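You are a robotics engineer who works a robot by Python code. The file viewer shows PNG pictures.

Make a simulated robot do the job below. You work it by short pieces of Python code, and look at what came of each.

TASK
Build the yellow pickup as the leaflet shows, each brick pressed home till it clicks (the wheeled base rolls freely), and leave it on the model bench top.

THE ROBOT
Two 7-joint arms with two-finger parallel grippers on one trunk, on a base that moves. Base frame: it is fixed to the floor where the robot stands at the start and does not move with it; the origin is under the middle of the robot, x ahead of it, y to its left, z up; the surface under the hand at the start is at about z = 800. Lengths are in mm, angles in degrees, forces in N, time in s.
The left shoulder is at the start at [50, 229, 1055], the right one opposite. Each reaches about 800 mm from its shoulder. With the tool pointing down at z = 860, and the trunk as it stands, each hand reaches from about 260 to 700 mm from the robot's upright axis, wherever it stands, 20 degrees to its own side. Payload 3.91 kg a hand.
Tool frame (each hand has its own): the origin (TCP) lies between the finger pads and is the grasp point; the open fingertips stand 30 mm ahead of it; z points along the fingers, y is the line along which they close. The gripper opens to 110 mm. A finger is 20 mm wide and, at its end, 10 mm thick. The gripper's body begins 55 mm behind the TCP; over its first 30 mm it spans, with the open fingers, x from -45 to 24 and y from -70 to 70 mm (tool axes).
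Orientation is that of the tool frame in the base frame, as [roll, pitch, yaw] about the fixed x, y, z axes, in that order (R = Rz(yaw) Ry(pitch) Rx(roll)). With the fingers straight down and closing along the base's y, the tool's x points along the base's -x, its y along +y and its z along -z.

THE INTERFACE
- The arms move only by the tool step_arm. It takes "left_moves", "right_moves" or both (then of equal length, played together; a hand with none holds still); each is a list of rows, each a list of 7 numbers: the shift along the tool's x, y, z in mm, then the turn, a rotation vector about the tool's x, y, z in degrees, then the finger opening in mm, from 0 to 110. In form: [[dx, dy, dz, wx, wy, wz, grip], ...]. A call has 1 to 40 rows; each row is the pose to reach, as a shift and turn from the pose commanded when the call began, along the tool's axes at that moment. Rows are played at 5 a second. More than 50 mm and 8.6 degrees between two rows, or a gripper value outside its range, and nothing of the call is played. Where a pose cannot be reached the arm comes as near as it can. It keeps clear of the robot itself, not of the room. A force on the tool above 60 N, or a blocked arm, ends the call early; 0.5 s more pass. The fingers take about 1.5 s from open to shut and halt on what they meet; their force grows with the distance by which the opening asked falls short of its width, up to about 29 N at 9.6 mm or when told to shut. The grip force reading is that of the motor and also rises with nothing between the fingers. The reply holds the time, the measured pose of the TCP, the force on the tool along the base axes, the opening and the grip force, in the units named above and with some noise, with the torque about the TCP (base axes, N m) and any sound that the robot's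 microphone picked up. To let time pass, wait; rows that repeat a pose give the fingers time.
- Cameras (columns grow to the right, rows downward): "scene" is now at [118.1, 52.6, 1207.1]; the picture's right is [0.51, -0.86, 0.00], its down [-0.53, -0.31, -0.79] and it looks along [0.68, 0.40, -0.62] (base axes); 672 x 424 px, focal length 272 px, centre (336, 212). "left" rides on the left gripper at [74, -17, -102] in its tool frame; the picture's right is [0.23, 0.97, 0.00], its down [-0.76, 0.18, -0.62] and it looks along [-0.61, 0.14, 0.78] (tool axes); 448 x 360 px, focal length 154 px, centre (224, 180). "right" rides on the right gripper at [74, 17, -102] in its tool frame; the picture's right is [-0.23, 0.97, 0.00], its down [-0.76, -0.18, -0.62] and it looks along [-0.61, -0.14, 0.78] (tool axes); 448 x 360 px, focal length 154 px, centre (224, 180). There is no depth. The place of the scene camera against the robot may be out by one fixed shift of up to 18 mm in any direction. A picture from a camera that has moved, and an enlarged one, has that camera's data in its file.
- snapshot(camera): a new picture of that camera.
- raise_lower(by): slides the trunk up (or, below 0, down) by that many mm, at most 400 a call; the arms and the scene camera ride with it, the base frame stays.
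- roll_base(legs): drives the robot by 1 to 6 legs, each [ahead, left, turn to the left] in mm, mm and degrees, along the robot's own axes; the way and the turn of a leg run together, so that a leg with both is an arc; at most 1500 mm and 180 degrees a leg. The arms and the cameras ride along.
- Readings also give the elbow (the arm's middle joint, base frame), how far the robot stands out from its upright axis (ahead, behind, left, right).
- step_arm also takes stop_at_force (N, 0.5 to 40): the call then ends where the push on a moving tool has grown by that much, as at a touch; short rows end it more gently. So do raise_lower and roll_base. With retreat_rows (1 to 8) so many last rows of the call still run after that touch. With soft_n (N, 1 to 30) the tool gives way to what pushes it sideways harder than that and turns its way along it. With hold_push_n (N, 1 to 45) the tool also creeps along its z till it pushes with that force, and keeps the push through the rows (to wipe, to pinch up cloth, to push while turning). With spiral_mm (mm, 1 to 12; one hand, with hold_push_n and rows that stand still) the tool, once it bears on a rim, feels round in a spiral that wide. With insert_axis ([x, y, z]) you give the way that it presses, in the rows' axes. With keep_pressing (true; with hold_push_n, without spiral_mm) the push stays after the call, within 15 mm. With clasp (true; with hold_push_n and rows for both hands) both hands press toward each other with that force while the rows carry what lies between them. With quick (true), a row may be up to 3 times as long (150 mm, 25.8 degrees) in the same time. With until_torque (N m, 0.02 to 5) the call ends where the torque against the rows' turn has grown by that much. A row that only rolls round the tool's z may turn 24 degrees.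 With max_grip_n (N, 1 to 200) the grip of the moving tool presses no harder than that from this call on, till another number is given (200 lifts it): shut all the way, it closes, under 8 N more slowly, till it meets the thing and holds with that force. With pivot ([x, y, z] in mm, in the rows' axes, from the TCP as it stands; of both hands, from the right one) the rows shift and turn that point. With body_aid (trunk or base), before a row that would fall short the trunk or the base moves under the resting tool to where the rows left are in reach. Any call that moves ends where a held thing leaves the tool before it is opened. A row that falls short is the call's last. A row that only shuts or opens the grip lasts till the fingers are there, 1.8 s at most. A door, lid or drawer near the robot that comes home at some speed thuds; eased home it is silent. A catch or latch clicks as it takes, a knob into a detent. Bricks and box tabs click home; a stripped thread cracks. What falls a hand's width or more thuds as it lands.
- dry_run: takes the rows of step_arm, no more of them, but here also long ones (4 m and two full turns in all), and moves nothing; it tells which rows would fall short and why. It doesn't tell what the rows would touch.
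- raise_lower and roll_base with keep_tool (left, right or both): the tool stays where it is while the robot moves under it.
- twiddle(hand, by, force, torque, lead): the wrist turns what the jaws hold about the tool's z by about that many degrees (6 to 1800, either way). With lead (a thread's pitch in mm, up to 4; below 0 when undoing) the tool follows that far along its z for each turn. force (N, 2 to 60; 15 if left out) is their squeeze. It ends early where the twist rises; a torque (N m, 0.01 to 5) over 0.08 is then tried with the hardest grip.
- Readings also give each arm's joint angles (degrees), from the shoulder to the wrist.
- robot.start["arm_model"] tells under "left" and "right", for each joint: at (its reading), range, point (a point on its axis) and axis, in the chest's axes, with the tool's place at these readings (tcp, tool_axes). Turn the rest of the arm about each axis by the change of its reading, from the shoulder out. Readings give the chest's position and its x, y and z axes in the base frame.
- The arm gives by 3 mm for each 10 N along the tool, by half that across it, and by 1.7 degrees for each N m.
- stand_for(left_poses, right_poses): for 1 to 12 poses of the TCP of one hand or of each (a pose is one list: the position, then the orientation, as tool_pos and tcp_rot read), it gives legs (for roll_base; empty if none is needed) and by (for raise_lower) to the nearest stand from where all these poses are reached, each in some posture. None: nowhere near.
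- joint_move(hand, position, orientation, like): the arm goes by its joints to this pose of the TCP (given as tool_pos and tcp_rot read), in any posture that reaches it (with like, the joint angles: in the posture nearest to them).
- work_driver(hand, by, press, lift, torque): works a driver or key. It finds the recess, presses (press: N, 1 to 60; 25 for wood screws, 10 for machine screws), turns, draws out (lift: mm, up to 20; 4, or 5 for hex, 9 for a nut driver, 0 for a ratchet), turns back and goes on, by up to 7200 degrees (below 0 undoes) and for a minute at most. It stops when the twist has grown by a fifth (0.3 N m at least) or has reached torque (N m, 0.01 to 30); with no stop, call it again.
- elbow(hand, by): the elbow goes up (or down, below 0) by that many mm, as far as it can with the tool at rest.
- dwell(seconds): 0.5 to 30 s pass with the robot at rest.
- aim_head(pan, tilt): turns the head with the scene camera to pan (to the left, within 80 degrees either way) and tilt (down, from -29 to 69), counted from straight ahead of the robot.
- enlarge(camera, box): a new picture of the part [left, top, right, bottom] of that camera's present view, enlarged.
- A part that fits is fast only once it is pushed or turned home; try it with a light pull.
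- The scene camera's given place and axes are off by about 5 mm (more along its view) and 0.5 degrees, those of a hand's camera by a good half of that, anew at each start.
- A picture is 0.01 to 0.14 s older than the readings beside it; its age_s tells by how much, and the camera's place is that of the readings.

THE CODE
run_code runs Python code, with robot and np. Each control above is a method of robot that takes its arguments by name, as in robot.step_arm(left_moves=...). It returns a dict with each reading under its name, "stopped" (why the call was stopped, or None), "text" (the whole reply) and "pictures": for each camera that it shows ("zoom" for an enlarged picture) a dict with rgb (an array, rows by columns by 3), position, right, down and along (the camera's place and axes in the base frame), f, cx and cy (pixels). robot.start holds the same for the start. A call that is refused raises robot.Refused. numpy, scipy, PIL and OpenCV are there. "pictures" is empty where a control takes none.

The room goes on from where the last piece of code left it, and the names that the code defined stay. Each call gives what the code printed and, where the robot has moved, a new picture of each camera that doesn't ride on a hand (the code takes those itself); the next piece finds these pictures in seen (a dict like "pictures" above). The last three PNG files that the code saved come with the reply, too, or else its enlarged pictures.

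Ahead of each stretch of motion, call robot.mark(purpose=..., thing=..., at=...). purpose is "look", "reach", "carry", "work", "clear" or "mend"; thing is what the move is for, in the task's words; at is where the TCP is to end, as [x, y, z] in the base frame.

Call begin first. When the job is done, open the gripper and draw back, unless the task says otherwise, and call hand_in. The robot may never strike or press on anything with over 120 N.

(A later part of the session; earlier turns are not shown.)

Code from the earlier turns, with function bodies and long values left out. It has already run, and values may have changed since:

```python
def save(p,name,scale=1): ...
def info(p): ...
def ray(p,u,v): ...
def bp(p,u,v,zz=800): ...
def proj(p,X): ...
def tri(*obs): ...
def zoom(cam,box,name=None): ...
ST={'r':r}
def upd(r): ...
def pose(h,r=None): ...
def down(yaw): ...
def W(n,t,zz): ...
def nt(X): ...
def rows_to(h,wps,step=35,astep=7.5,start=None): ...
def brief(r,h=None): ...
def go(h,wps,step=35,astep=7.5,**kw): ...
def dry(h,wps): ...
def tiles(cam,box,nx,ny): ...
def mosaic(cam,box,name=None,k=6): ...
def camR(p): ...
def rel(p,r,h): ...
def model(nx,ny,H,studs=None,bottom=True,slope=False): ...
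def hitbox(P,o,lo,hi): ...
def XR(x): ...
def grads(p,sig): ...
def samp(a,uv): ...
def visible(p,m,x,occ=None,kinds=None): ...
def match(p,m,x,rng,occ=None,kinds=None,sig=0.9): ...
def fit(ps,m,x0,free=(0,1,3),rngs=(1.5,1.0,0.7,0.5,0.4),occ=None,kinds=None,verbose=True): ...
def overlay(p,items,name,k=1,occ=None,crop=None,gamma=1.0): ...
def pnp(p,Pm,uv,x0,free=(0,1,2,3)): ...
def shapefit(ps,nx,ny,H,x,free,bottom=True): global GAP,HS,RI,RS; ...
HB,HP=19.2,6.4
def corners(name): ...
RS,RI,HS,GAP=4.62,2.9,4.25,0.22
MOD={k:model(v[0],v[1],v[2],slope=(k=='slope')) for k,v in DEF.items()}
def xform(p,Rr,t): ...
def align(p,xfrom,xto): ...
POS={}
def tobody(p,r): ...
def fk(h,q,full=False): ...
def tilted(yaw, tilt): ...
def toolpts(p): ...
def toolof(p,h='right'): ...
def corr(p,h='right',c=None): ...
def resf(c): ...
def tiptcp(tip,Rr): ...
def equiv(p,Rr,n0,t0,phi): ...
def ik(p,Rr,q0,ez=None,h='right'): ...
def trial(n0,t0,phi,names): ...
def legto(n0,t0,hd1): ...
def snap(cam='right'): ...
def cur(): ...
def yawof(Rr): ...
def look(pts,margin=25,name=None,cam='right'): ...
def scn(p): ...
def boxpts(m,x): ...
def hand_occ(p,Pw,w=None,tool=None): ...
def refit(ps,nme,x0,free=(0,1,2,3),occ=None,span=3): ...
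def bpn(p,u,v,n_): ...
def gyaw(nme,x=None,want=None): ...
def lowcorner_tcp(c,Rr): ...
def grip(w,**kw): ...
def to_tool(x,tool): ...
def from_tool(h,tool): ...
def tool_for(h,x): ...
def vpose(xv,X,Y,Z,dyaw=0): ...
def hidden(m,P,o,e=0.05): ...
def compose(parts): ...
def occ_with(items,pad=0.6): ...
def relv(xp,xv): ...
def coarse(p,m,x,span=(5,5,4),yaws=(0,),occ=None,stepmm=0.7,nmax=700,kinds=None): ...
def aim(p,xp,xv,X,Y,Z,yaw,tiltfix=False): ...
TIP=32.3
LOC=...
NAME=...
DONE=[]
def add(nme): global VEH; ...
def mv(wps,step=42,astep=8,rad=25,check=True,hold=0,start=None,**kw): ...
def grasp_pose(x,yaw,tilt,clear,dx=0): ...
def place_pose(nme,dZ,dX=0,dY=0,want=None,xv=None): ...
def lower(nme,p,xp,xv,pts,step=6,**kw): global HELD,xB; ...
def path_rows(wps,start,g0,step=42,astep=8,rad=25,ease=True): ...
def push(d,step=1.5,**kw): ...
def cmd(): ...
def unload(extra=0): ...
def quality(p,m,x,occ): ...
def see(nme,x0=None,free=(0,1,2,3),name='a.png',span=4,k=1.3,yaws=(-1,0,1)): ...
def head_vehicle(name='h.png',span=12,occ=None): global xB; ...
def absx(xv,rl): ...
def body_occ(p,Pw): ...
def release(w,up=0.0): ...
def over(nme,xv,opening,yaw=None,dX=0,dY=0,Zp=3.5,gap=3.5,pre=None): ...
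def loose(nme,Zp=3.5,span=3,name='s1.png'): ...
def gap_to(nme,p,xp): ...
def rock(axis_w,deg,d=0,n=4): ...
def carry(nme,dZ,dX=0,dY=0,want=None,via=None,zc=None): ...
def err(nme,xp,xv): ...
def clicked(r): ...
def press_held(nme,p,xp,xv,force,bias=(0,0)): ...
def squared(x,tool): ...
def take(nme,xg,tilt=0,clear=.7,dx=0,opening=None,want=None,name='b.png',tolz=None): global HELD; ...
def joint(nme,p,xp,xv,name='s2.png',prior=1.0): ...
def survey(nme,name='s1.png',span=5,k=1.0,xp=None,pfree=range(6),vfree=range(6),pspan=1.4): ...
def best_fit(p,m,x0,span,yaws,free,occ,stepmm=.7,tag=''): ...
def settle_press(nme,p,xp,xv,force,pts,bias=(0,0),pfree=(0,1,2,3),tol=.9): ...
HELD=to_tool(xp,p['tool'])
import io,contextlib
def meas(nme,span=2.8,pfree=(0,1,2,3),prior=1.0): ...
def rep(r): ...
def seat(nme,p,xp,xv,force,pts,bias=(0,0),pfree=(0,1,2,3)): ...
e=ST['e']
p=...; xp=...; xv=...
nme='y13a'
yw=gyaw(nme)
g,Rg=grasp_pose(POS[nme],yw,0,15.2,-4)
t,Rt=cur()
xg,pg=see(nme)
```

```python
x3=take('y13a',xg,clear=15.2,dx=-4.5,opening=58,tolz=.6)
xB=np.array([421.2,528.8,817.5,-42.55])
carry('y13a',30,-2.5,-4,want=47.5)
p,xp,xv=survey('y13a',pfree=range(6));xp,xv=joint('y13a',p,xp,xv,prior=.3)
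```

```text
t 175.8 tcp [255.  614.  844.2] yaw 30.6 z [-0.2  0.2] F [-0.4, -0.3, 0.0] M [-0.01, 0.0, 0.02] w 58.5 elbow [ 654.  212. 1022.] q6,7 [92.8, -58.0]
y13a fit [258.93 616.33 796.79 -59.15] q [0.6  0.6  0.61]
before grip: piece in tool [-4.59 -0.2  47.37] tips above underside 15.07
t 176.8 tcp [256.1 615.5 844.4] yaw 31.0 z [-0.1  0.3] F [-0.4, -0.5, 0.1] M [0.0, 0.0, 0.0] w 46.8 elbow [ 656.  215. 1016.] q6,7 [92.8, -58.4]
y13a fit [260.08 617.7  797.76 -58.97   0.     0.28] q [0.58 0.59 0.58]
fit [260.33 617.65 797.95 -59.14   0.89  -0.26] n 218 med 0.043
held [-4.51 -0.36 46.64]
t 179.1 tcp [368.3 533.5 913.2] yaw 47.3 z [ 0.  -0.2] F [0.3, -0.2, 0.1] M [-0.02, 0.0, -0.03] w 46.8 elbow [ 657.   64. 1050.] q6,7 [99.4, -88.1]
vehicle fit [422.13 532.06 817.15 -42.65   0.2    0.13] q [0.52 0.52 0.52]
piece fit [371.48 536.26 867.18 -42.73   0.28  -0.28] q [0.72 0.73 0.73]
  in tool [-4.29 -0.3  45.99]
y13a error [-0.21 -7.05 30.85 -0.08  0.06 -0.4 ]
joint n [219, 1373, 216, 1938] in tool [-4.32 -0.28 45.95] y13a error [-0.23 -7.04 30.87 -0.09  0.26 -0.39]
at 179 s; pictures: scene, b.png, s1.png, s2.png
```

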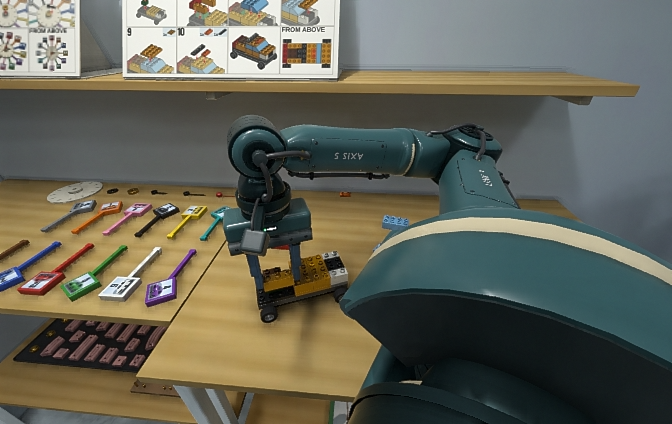

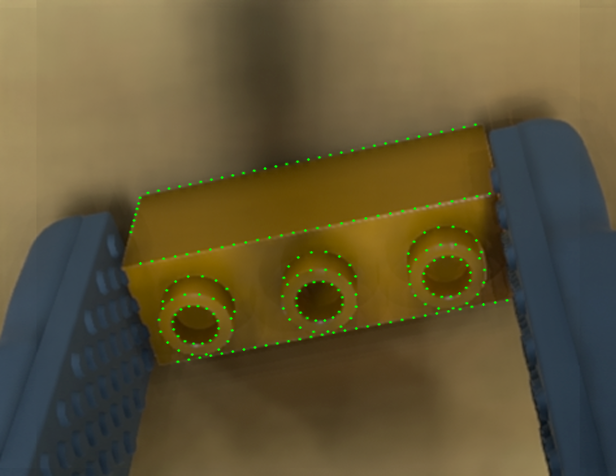

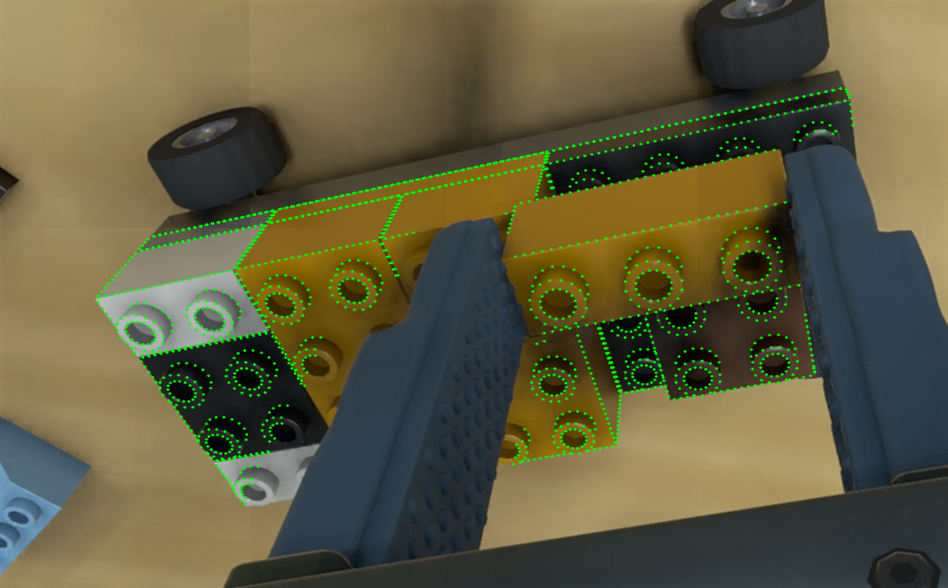

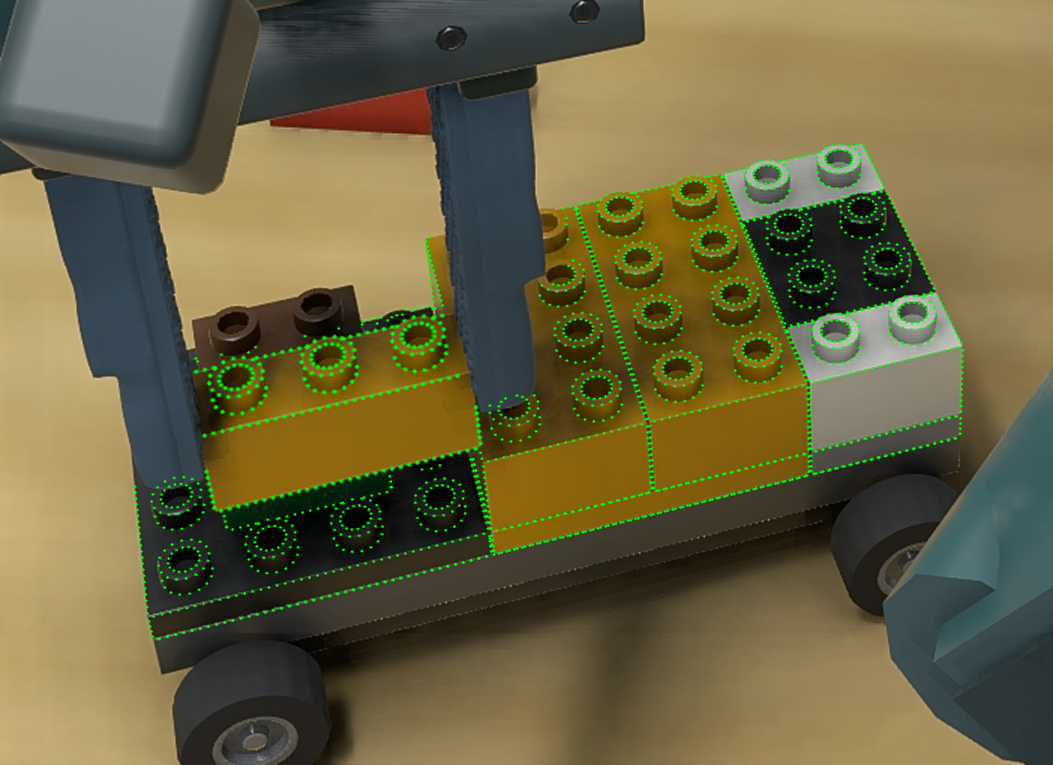

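```python
lower('y13a',p,xp,xv,[(-1.3,-2.2,25),(-1.1,-1.2,17),(-.6,-.6,11.2)],hold=2,step=6)
p,xp,xv=meas('y13a',pfree=range(6),prior=.3)
```

```text
t 180.8 tcp [370.3 538.2 895.5] yaw 47.2 z [-0.  -0.2] F [0.1, 0.0, 0.4] M [0.01, -0.01, 0.03] w 46.8 elbow [ 656.   64. 1050.] q6,7 [96.7, -89.5]
    y13a hand [-1.17 -1.02 12.74 -0.1 ] joint [-1.1  -0.83 12.33 -0.14  0.1  -0.4 ] q 0.72 in tool [-4.38 -0.28 46.18]
at 181 s; pictures: scene, s1.png, s2.png
```

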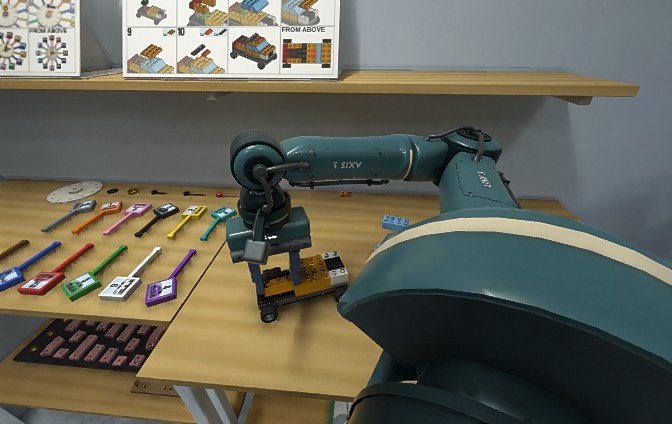

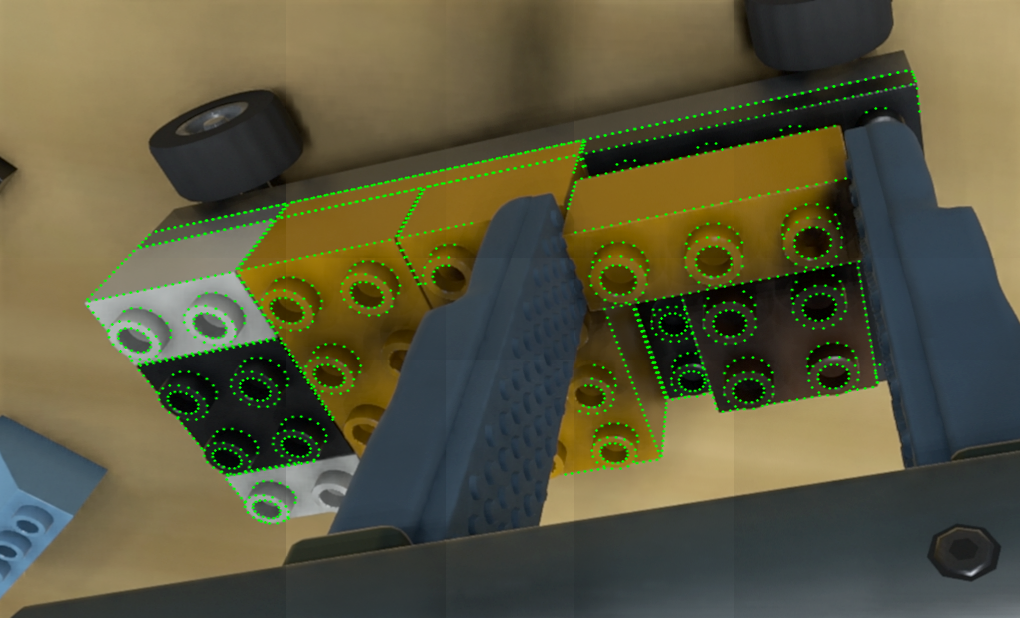

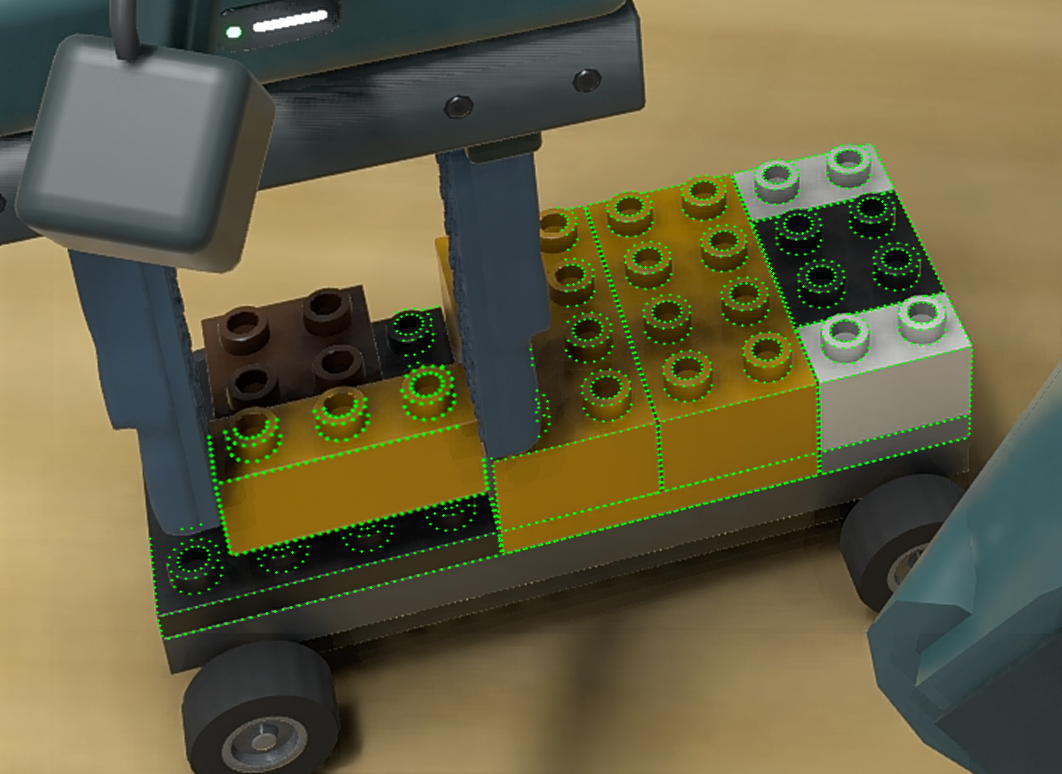

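```python
lower('y13a',p,xp,xv,[(0,0,11.2),(0,0,10.2)],hold=2,step=1.5)
p,xp,xv=meas('y13a',span=2.1,pfree=range(6),prior=.3)
```

```text
t 181.7 tcp [372.6 537.4 892.5] yaw 47.2 z [ 0.  -0.1] F [0.6, -0.1, 1.4] M [-0.01, 0.0, 0.01] w 46.8 elbow [ 657.   63. 1051.] q6,7 [96.3, -89.8]
    y13a hand [-0.49 -0.2  10.22 -0.09] joint [-0.47 -0.08  9.98 -0.11  0.24 -0.35] q 0.74 in tool [-4.3  -0.22 46.  ]
at 182 s; pictures: scene, s1.png, s2.png
```

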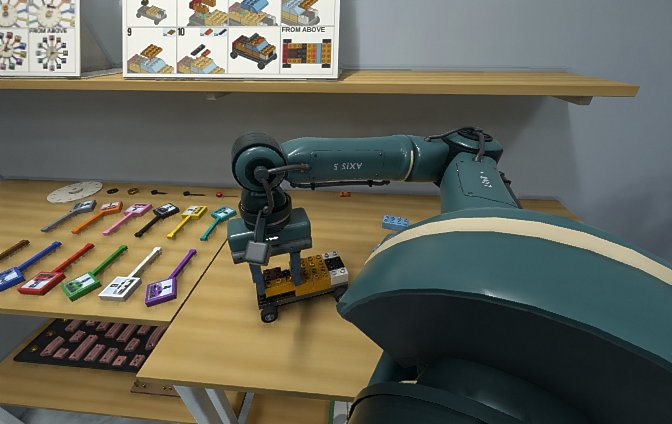

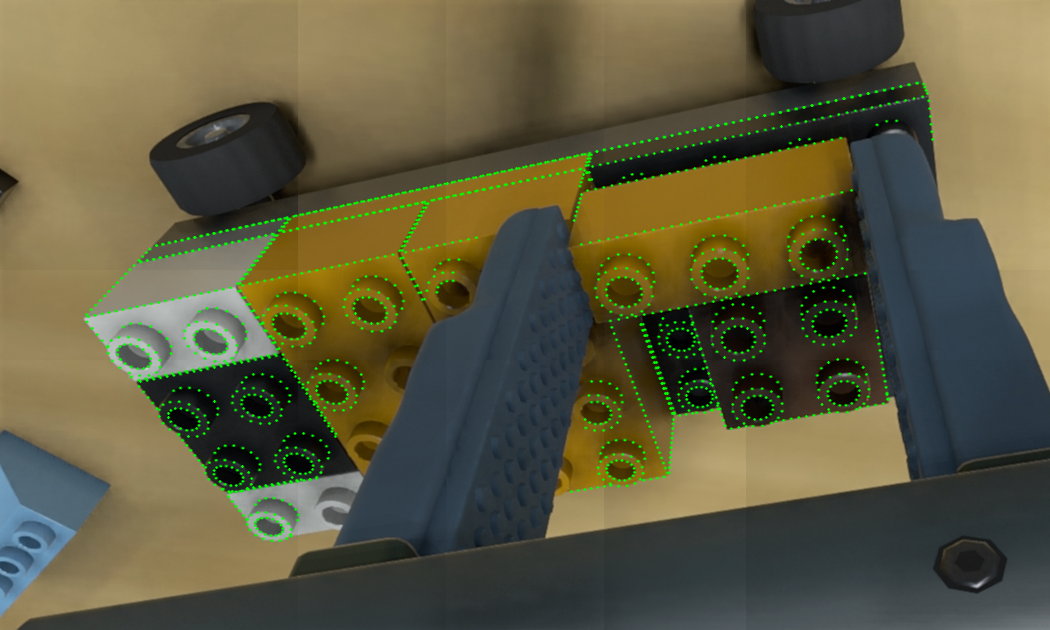

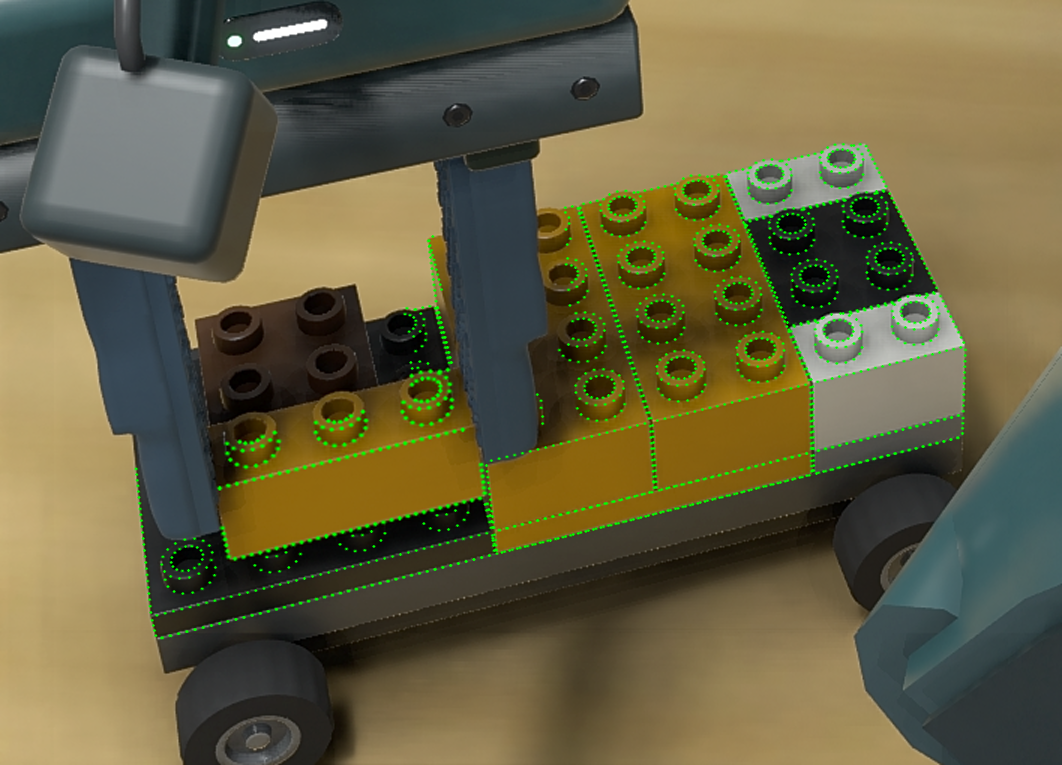

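```python
lower('y13a',p,xp,xv,[(-.4,-.05,10.7),(.1,0,10.7)],hold=2,step=.6)
p,xp,xv=meas('y13a',span=2.1,pfree=range(6),prior=.3);e=ST['e']
def meas_loose(nme,Zp=3.5,span=3,prior=.3):
    with contextlib.redirect_stdout(io.StringIO()):
        p,xp,xv=loose(nme,Zp,span);e0=ST['e'].copy();q=ST['q'];xp,xv=joint(nme,p,xp,xv,prior=prior)
    print('   ',nme,'hand',e0,'joint',ST['e'],'q %.2f'%q);return p,xp,xv
if max(abs(e[0]),abs(e[1]))<.4 and e[2]>10.15:
    xB=xv[:4].copy();grip(53)
    p,xp,xv=meas_loose('y13a')
```

```text
t 182.6 tcp [373.2 537.6 892.5] yaw 47.7 z [ 0.1 -0.2] F [0.3, 0.3, -0.5] M [-0.02, -0.01, 0.02] w 46.8 elbow [ 657.   63. 1051.] q6,7 [96.3, -90.3]
    y13a hand [-0.47 -0.28 10.15  0.47] joint [-0.44 -0.17  9.91  0.43  0.15 -0.43] q 0.75 in tool [-4.33 -0.25 46.08]
at 183 s; pictures: scene, s1.png, s2.png
```

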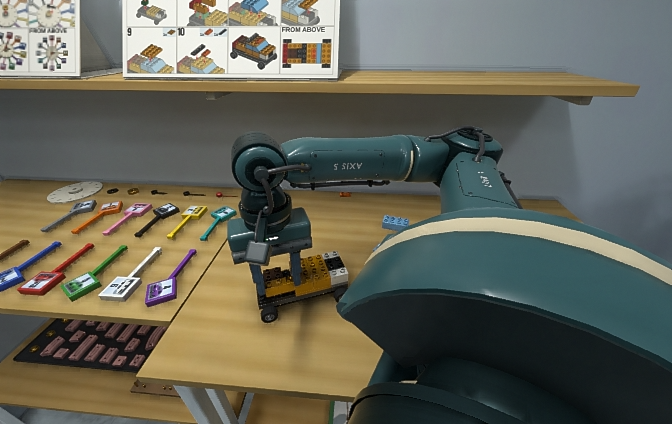

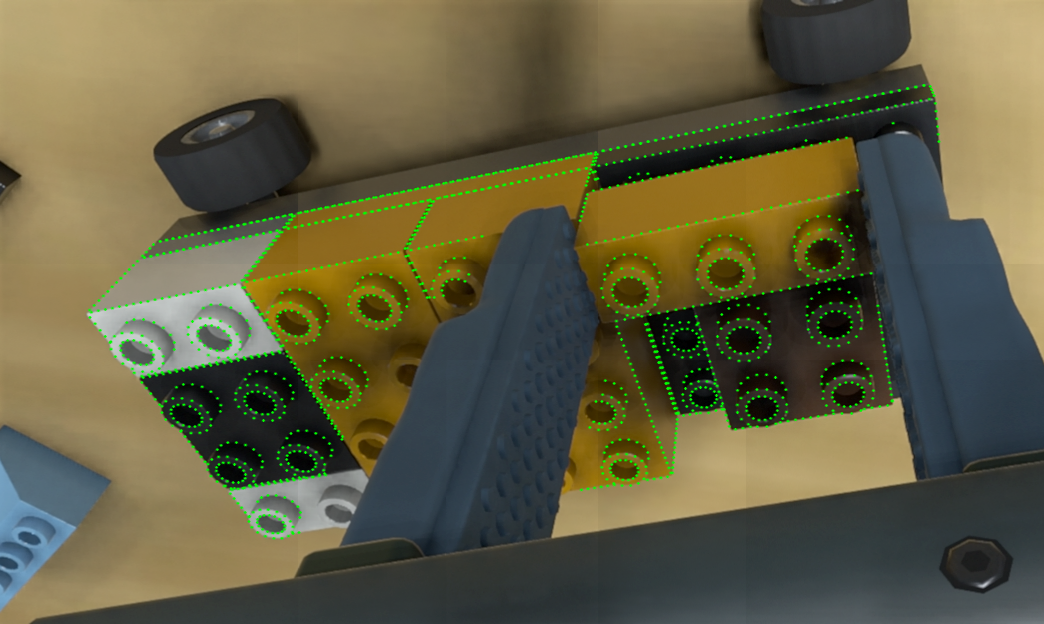

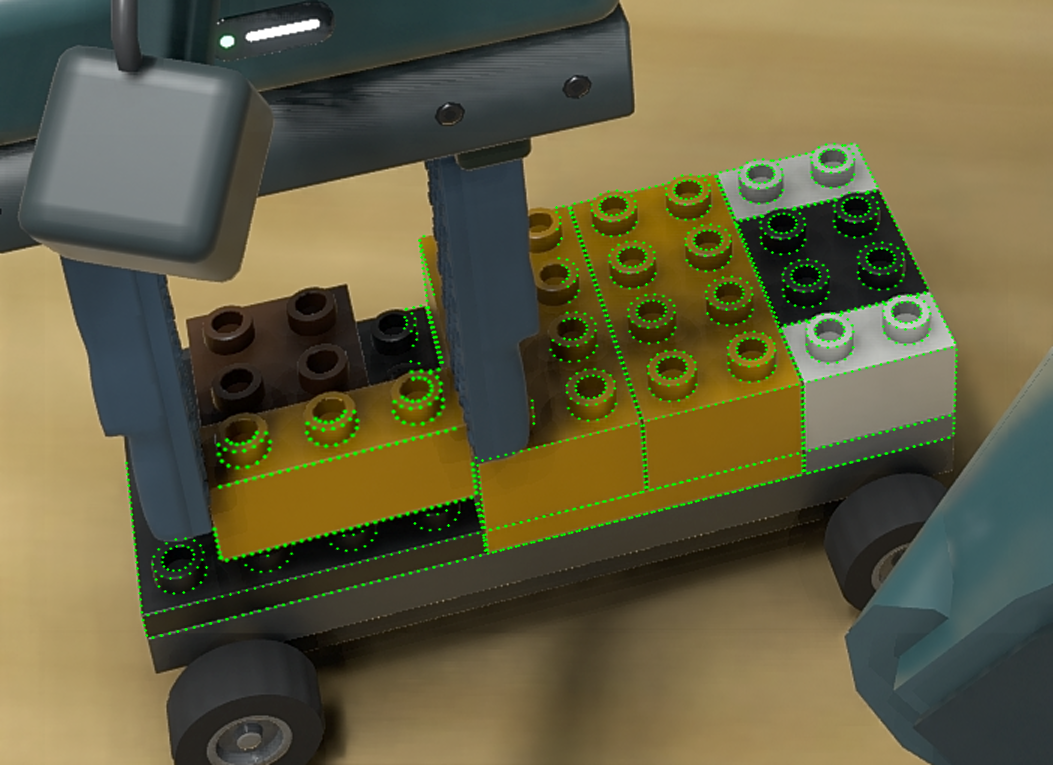

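```python
lower('y13a',p,xp,xv,[(-.35,-.1,10.7),(.15,0,10.7)],hold=2,step=.6)
p,xp,xv=meas('y13a',span=2.1,pfree=range(6),prior=.3);e=ST['e']
if max(abs(e[0]),abs(e[1]))<.4 and e[2]>10.15:
    xB=xv[:4].copy();grip(53)
    p,xp,xv=meas_loose('y13a')
```

```text
t 183.6 tcp [374.2 538.9 894.2] yaw 47.2 z [-0.  -0.2] F [-0.4, -0.3, -0.5] M [-0.03, 0.02, 0.0] w 46.8 elbow [ 659.   63. 1049.] q6,7 [96.5, -90.0]
    y13a hand [-0.03 -0.2  12.15  0.32] joint [ 0.06 -0.04 11.88  0.22  0.22 -0.24] q 0.74 in tool [-4.38 -0.21 46.12]
t 184.2 tcp [374.2 538.9 894.1] yaw 47.2 z [-0.  -0.2] F [0.1, 0.8, -0.2] M [0.0, 0.04, 0.01] w 53.7 elbow [ 659.   63. 1049.] q6,7 [96.5, -90.0]
    y13a hand [-0.21 -0.35  3.49  0.74 -0.43  0.02] joint [-0.2  -0.21  3.25  0.67 -0.25 -0.02] q 0.77
at 184 s; pictures: scene, s1.png, s2.png
```

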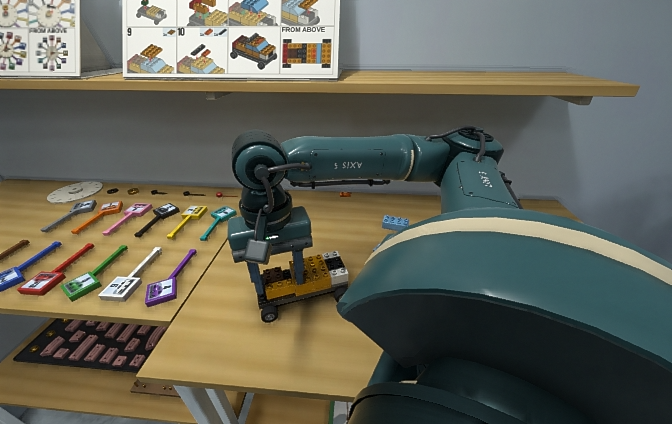

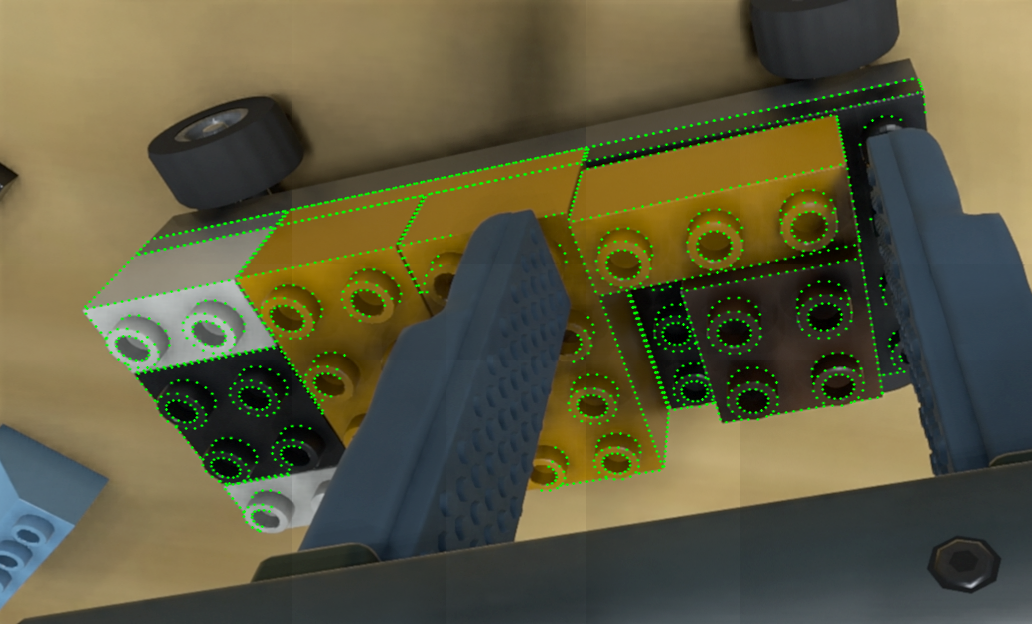

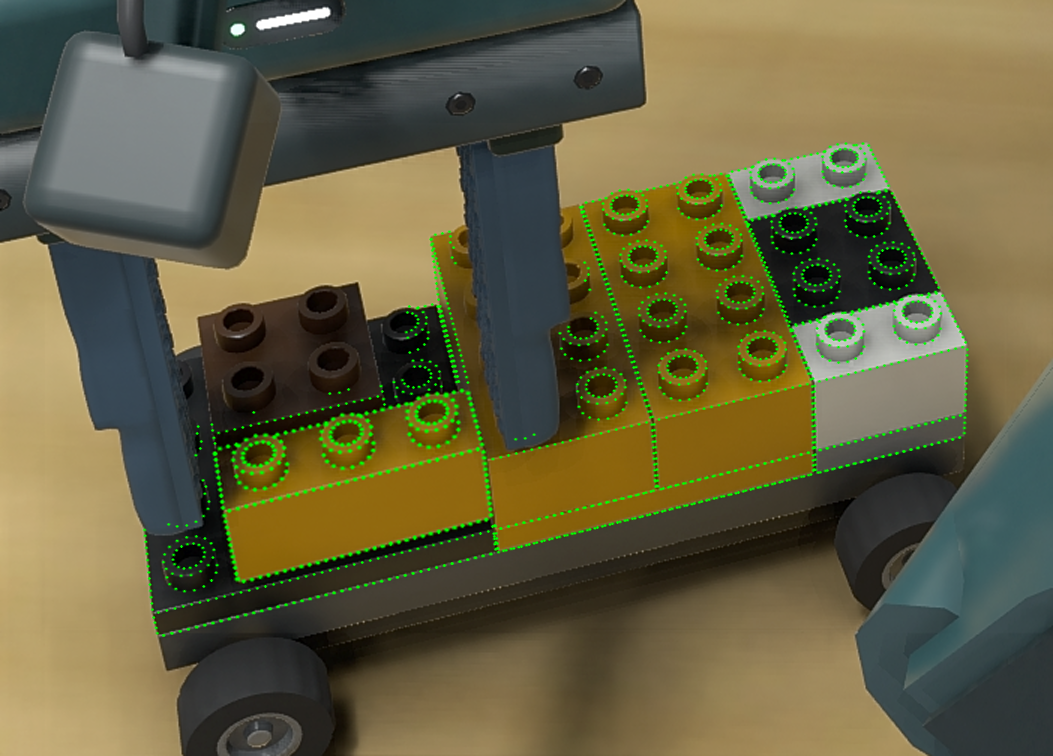

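```python
def tip_press(nme,force,dX=0,dY=0,Zp=3.3,tolxy=2.5):
    global xB
    X,Y,Z,_=LOC[nme];m=MOD[nme]
    p,xp,xv=meas_loose(nme,Zp);xB=xv[:4].copy()
    tl=to_tool(np.r_[vpose(xv,X+dX,Y+dY,Z+Zp),0,0],p['tool'])[0];g_=tl[2]-m['H']-HS-TIP-.3;print('    aim in tool',tl,'gap %.1f'%g_)
    if max(abs(tl[0]),abs(tl[1]))>tolxy or not(-.5<g_<8): print('NOT PRESSED');return p,xp,xv
    t,Rt=p['tool'];c=t+Rt.apply([tl[0],tl[1],0])
    r=mv([(c-[0,0,max(g_-1,.3)],Rt,ST['rightg']),(c-[0,0,g_+Zp+.41*force],Rt,ST['rightg'])],step=2.4,rad=0)
    p,xp,xv=meas_loose(nme,0);xB=xv[:4].copy()
    print('    tips over seated studs by %.2f'%(to_tool(np.r_[vpose(xv,X,Y,Z),0,0],p['tool'])[0][2]-m['H']-HS-TIP-.3))
    return p,xp,xv
xB=xv[:4].copy()
robot.mark(purpose='work',thing=NAME['y13a'],at=vpose(xB,-40,-28.5,HP+HB+HS+TIP)[:3].tolist())
over('y13a',xB,22,yaw=xB[3]+90,dY=-4.5,Zp=3.3)
p,xp,xv=tip_press('y13a',13,dY=-4.5)
```

```text
t 184.9 tcp [372.7 536.1 898. ] yaw 47.2 z [ 0.1 -0.3] F [0.1, 0.3, 0.1] M [-0.01, -0.04, 0.04] w 22.8 elbow [ 658.   61. 1050.] q6,7 [97.1, -89.7]
    y13a hand [-0.24 -0.31  3.3   0.5  -0.98 -0.21] joint [-0.23 -0.24  3.22  0.53 -0.64 -0.06] q 0.68
    aim in tool [-1.35  0.37 58.45] gap 2.4
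t 186.1 tcp [375.2 539.1 892.7] yaw 47.3 z [-0.   0.1] F [-1.0, -1.9, 12.0] M [-0.04, 0.04, -0.03] w 22.8 elbow [ 658.   62. 1050.] q6,7 [96.0, -90.4]
  >>> ['heard: click']
    y13a hand [-0.25 -0.28  0.77  0.66 -0.38  0.05] joint [-0.2  -0.11  0.47  0.7  -0.11  0.05] q 0.77
    tips over seated studs by 0.17
at 186 s; pictures: scene, s1.png, s2.png
```

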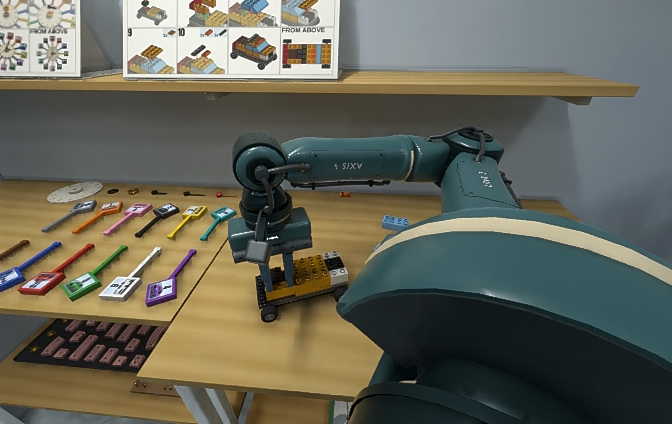

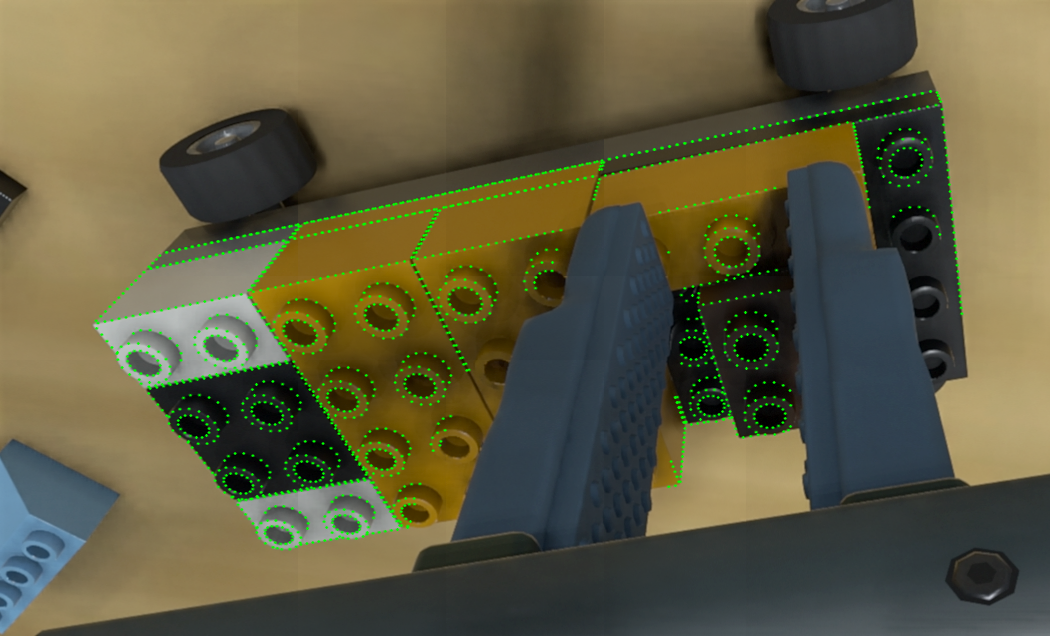

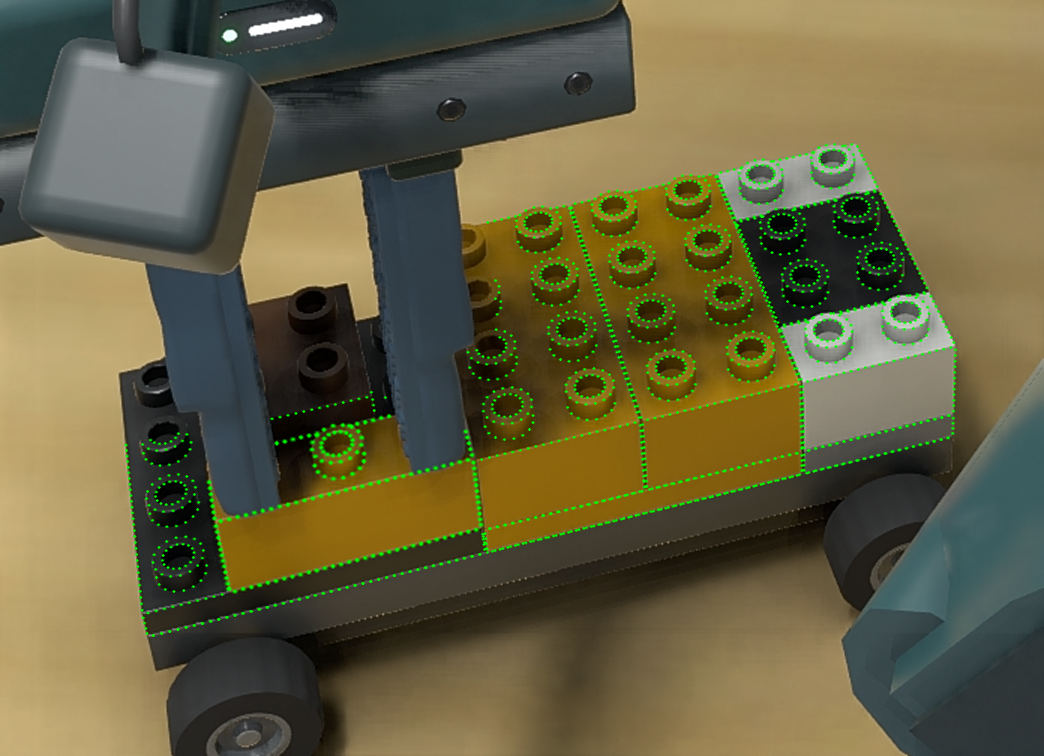

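```python
add('y13a')
nme='y13b';yw=gyaw(nme);g,Rg=grasp_pose(POS[nme],yw,0,15.9,3.5)
robot.mark(purpose='reach',thing=NAME[nme],at=g.tolist())
t,Rt=cur()
mv([(t+[0,0,18],Rt,22),(W(660,425,908),down(-15),50),(W(725,450,878),down(-42),62),(g+[0,0,17],Rg,64)],rad=12,step=35,hold=1)
xg,pg=see(nme)
xh=head_vehicle();print(xh-xB)
```

```text
t 189.8 tcp [527.9 732.5 861. ] yaw -55.6 z [ 0.2 -0.1] F [0.6, 0.2, -0.1] M [-0.03, 0.0, 0.0] w 63.4 elbow [ 660.  185. 1031.] q6,7 [94.3, -29.6]
y13b fit [527.22 736.85 796.67  34.35] q [0.58 0.59 0.59]
fit [420.52 528.16 817.32 -43.03] n 2706 med 0.145
[-3.09 -4.05  0.   -0.19]
at 190 s; pictures: scene, a.png, h.png
```

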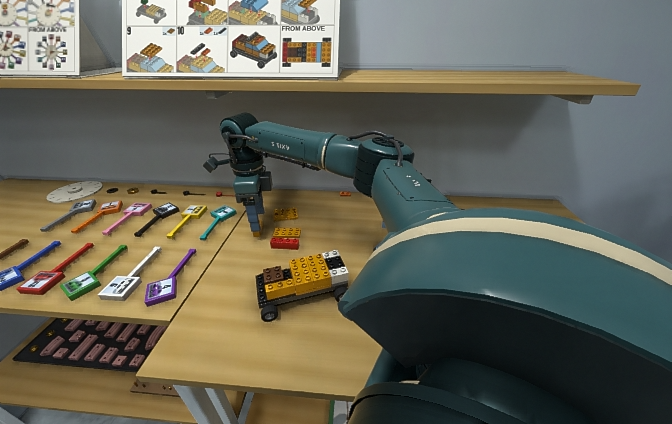

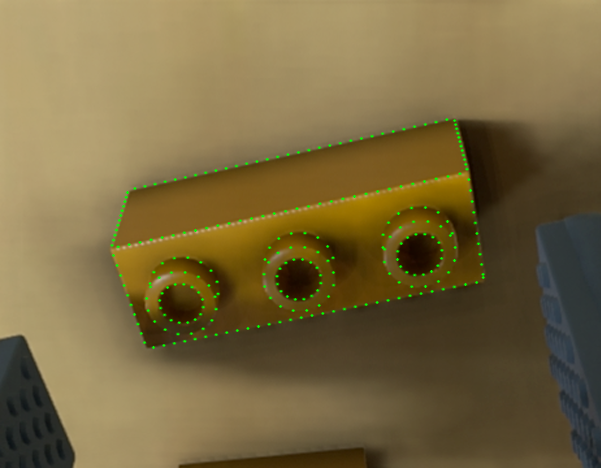

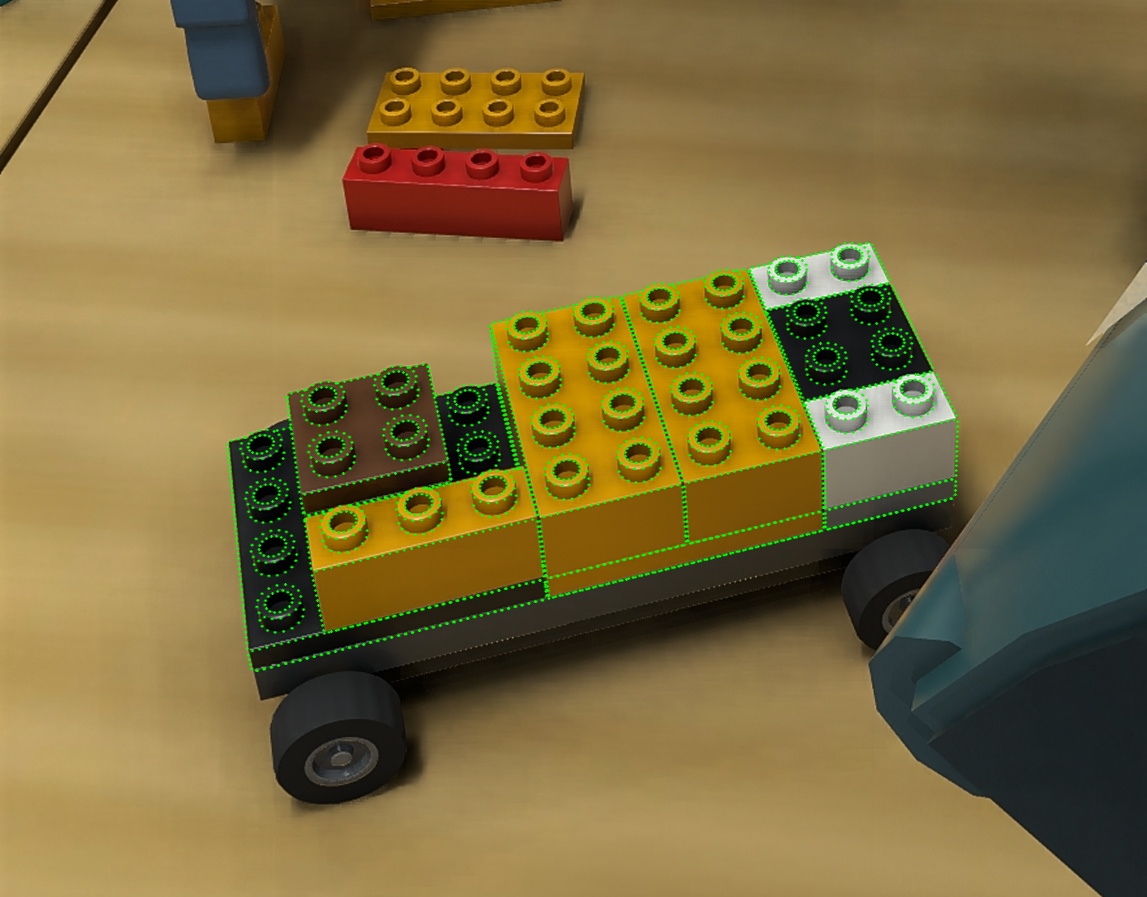

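```python
import inspect
print(cur(),xg,xB)
```

```text
(array([527.91, 732.54, 861.03]), Rotation.from_matrix(array([[-0.57,  0.82,  0.  ],
                            [ 0.82,  0.57, -0.  ],
                            [-0.  ,  0.  , -1.  ]]))) [527.22 736.85 796.67  34.35] [423.61 532.21 817.32 -42.84]
at 190 s; pictures: none, as the robot has not moved
```

```python
x3=take('y13b',xg,clear=15.9,dx=3.5,opening=58,tolz=.6)
print(nt(cur()[0]),ST['r']['right_joints'] if 'right_joints' in ST['r'] else [k for k in ST['r'].keys()])
print(place_pose('y13b',32,-2.5,4,47.5))
```

```text
t 190.7 tcp [528.5 733.5 844.1] yaw -55.6 z [ 0.2 -0. ] F [-0.1, -0.1, 0.1] M [-0.02, 0.02, -0.03] w 58.3 elbow [ 661.  184. 1029.] q6,7 [91.5, -30.1]
y13b fit [525.44 735.99 797.03  34.57] q [0.54 0.54 0.55]
before grip: piece in tool [ 3.91 -1.28 47.1 ] tips above underside 14.78
t 191.3 tcp [529.6 734.7 846.8] yaw -55.5 z [-0.4  0.2] F [-0.8, 0.0, 0.6] M [0.02, 0.03, 0.01] w 58.3 elbow [ 661.  184. 1029.] q6,7 [91.5, -30.3]
y13b fit [527.51 736.7  797.73  34.64] q [0.57 0.58 0.57]
tips above underside 16.68
t 192.4 tcp [529.6 734.5 846.9] yaw -55.5 z [-0.4  0.2] F [-0.7, 0.4, -0.6] M [0.01, 0.01, 0.01] w 46.2 elbow [ 659.  184. 1029.] q6,7 [91.5, -30.3]
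y13b fit [527.49 736.11 797.21  34.47  -0.     0.26] q [0.53 0.53 0.53]
fit [527.8  736.84 798.46  35.1   -0.7   -1.12] n 232 med 0.043
held [ 2.22 -0.61 49.69]
[780.17 459.66 846.89] ['stopped', 'text', 'time_s', 'left_tool_pos', 'left_tcp_rot', 'left_wrist_force', 'left_mean force', 'left_moment', 'left_grip_width', 'left_grip_force', 'left_joint angles', 'left_elbow', 'right_tool_pos', 'right_tcp_rot', 'right_wrist_force', 'right_mean force', 'right_moment', 'right_grip_width', 'right_grip_force', 'right_joint angles', 'right_elbow', "right joints allow a turn about the tool's z of", 'trunk travel left (down, up)', 'robot x, y, heading', 'stands out', 'chest position', 'chest axes', 'head pan, tilt', 'pictures']
(array([412.78, 583.93, 918.2 ]), Rotation.from_matrix(array([[-0.68, -0.73, -0.  ],
                            [-0.73,  0.68, -0.  ],
                            [ 0.01, -0.  , -1.  ]])))
at 192 s; pictures: scene, b.png
```

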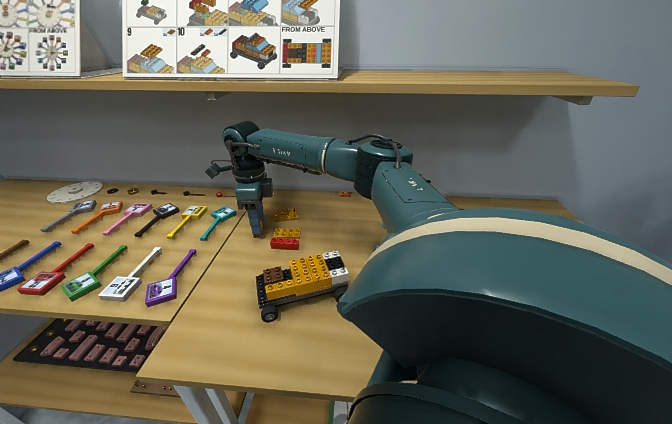

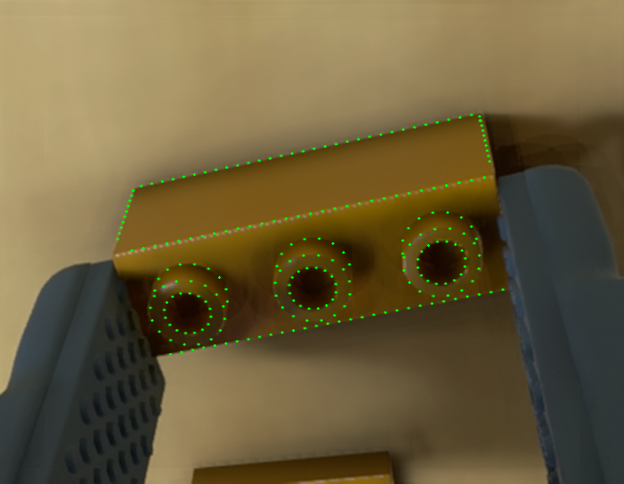

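```python
tg,Rp=place_pose('y13b',32,-2.5,4,47.5)
robot.mark(purpose='carry',thing=NAME['y13b'],at=(tg-[0,0,24]).tolist())
t,Rt=cur()
mv([(t+[0,0,14],Rt,0)],step=7)
xh,pg=see('y13b',from_tool(HELD,cur()),free=(0,1,2),span=1.4,name='b.png',yaws=(0,))
print(to_tool(xh,pg['tool'])[0],HELD[0],nt(tg))
for k in POS:
    if k not in DONE: print(k,nt(POS[k][:3]))
```

```text
t 193.5 tcp [529.  733.6 860.4] yaw -55.6 z [-0.5  0.1] F [-1.0, 1.3, -1.2] M [-0.01, 0.0, 0.0] w 46.2 elbow [ 661.  186. 1033.] q6,7 [93.4, -30.2]
y13b fit [526.74 735.5  811.24  34.44  -0.03   0.34] q [0.62 0.62 0.63]
[ 2.5  -0.5  49.22] [ 2.22 -0.61 49.69] [612.68 368.76 918.2 ]
y13b [779.19 464.12 797.5 ]
red [726.   380.99 797.5 ]
yp24 [774.76 388.14 797.5 ]
yp34 [856.22 413.58 797.5 ]
orange [984.9  258.68 797.5 ]
blue [832.57 119.88 797.5 ]
slope [732.47 148.16 797.5 ]
k14 [631.22 155.71 797.5 ]
at 194 s; pictures: scene, b.png
```

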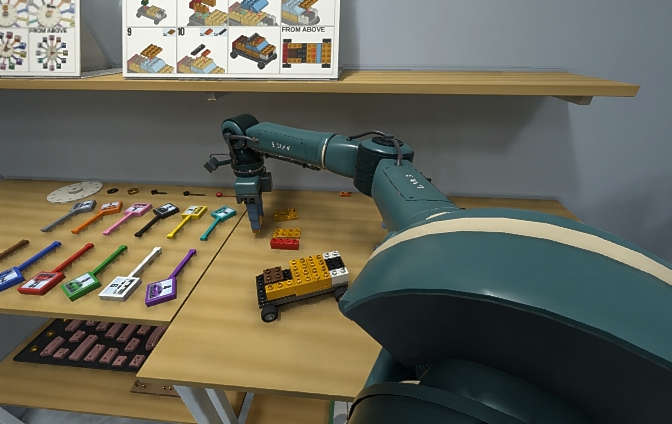

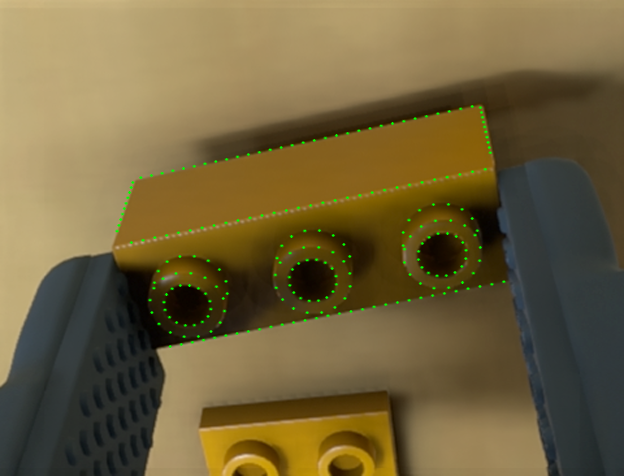

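```python
HELD=to_tool(xh,pg['tool'])
carry('y13b',32,-2.5,4,want=47.5,via=[(W(750,445,880),.15),(W(690,411,922),.6)])
p,xp,xv=survey('y13b',span=5,pfree=(0,1,2,3));xp,xv=joint('y13b',p,xp,xv);print(xv)
```

```text
t 197.2 tcp [412.4 586.  917.3] yaw 47.0 z [-0.1 -0.1] F [0.3, -0.5, 0.7] M [0.0, 0.03, -0.02] w 46.2 elbow [ 662.   80. 1050.] q6,7 [100.9, -99.8]
vehicle fit [422.79 531.25 816.37 -42.77   0.13   0.17] q [0.53 0.54 0.53]
piece fit [410.92 583.69 868.22 137.07  -0.22   0.02] q [0.73 0.73 0.74]
  in tool [ 2.59 -0.49 49.09]
y13b error [-4.48  6.55 32.45 -0.16 -0.08  0.18]
joint n [229, 2954, 227, 2736] in tool [ 2.75 -0.19 48.3 ] y13b error [-4.78  6.4  33.26  0.11 -0.86 -0.28]
[422.81 531.25 816.35 -42.77   0.14   0.17]
at 197 s; pictures: scene, s1.png, s2.png
```

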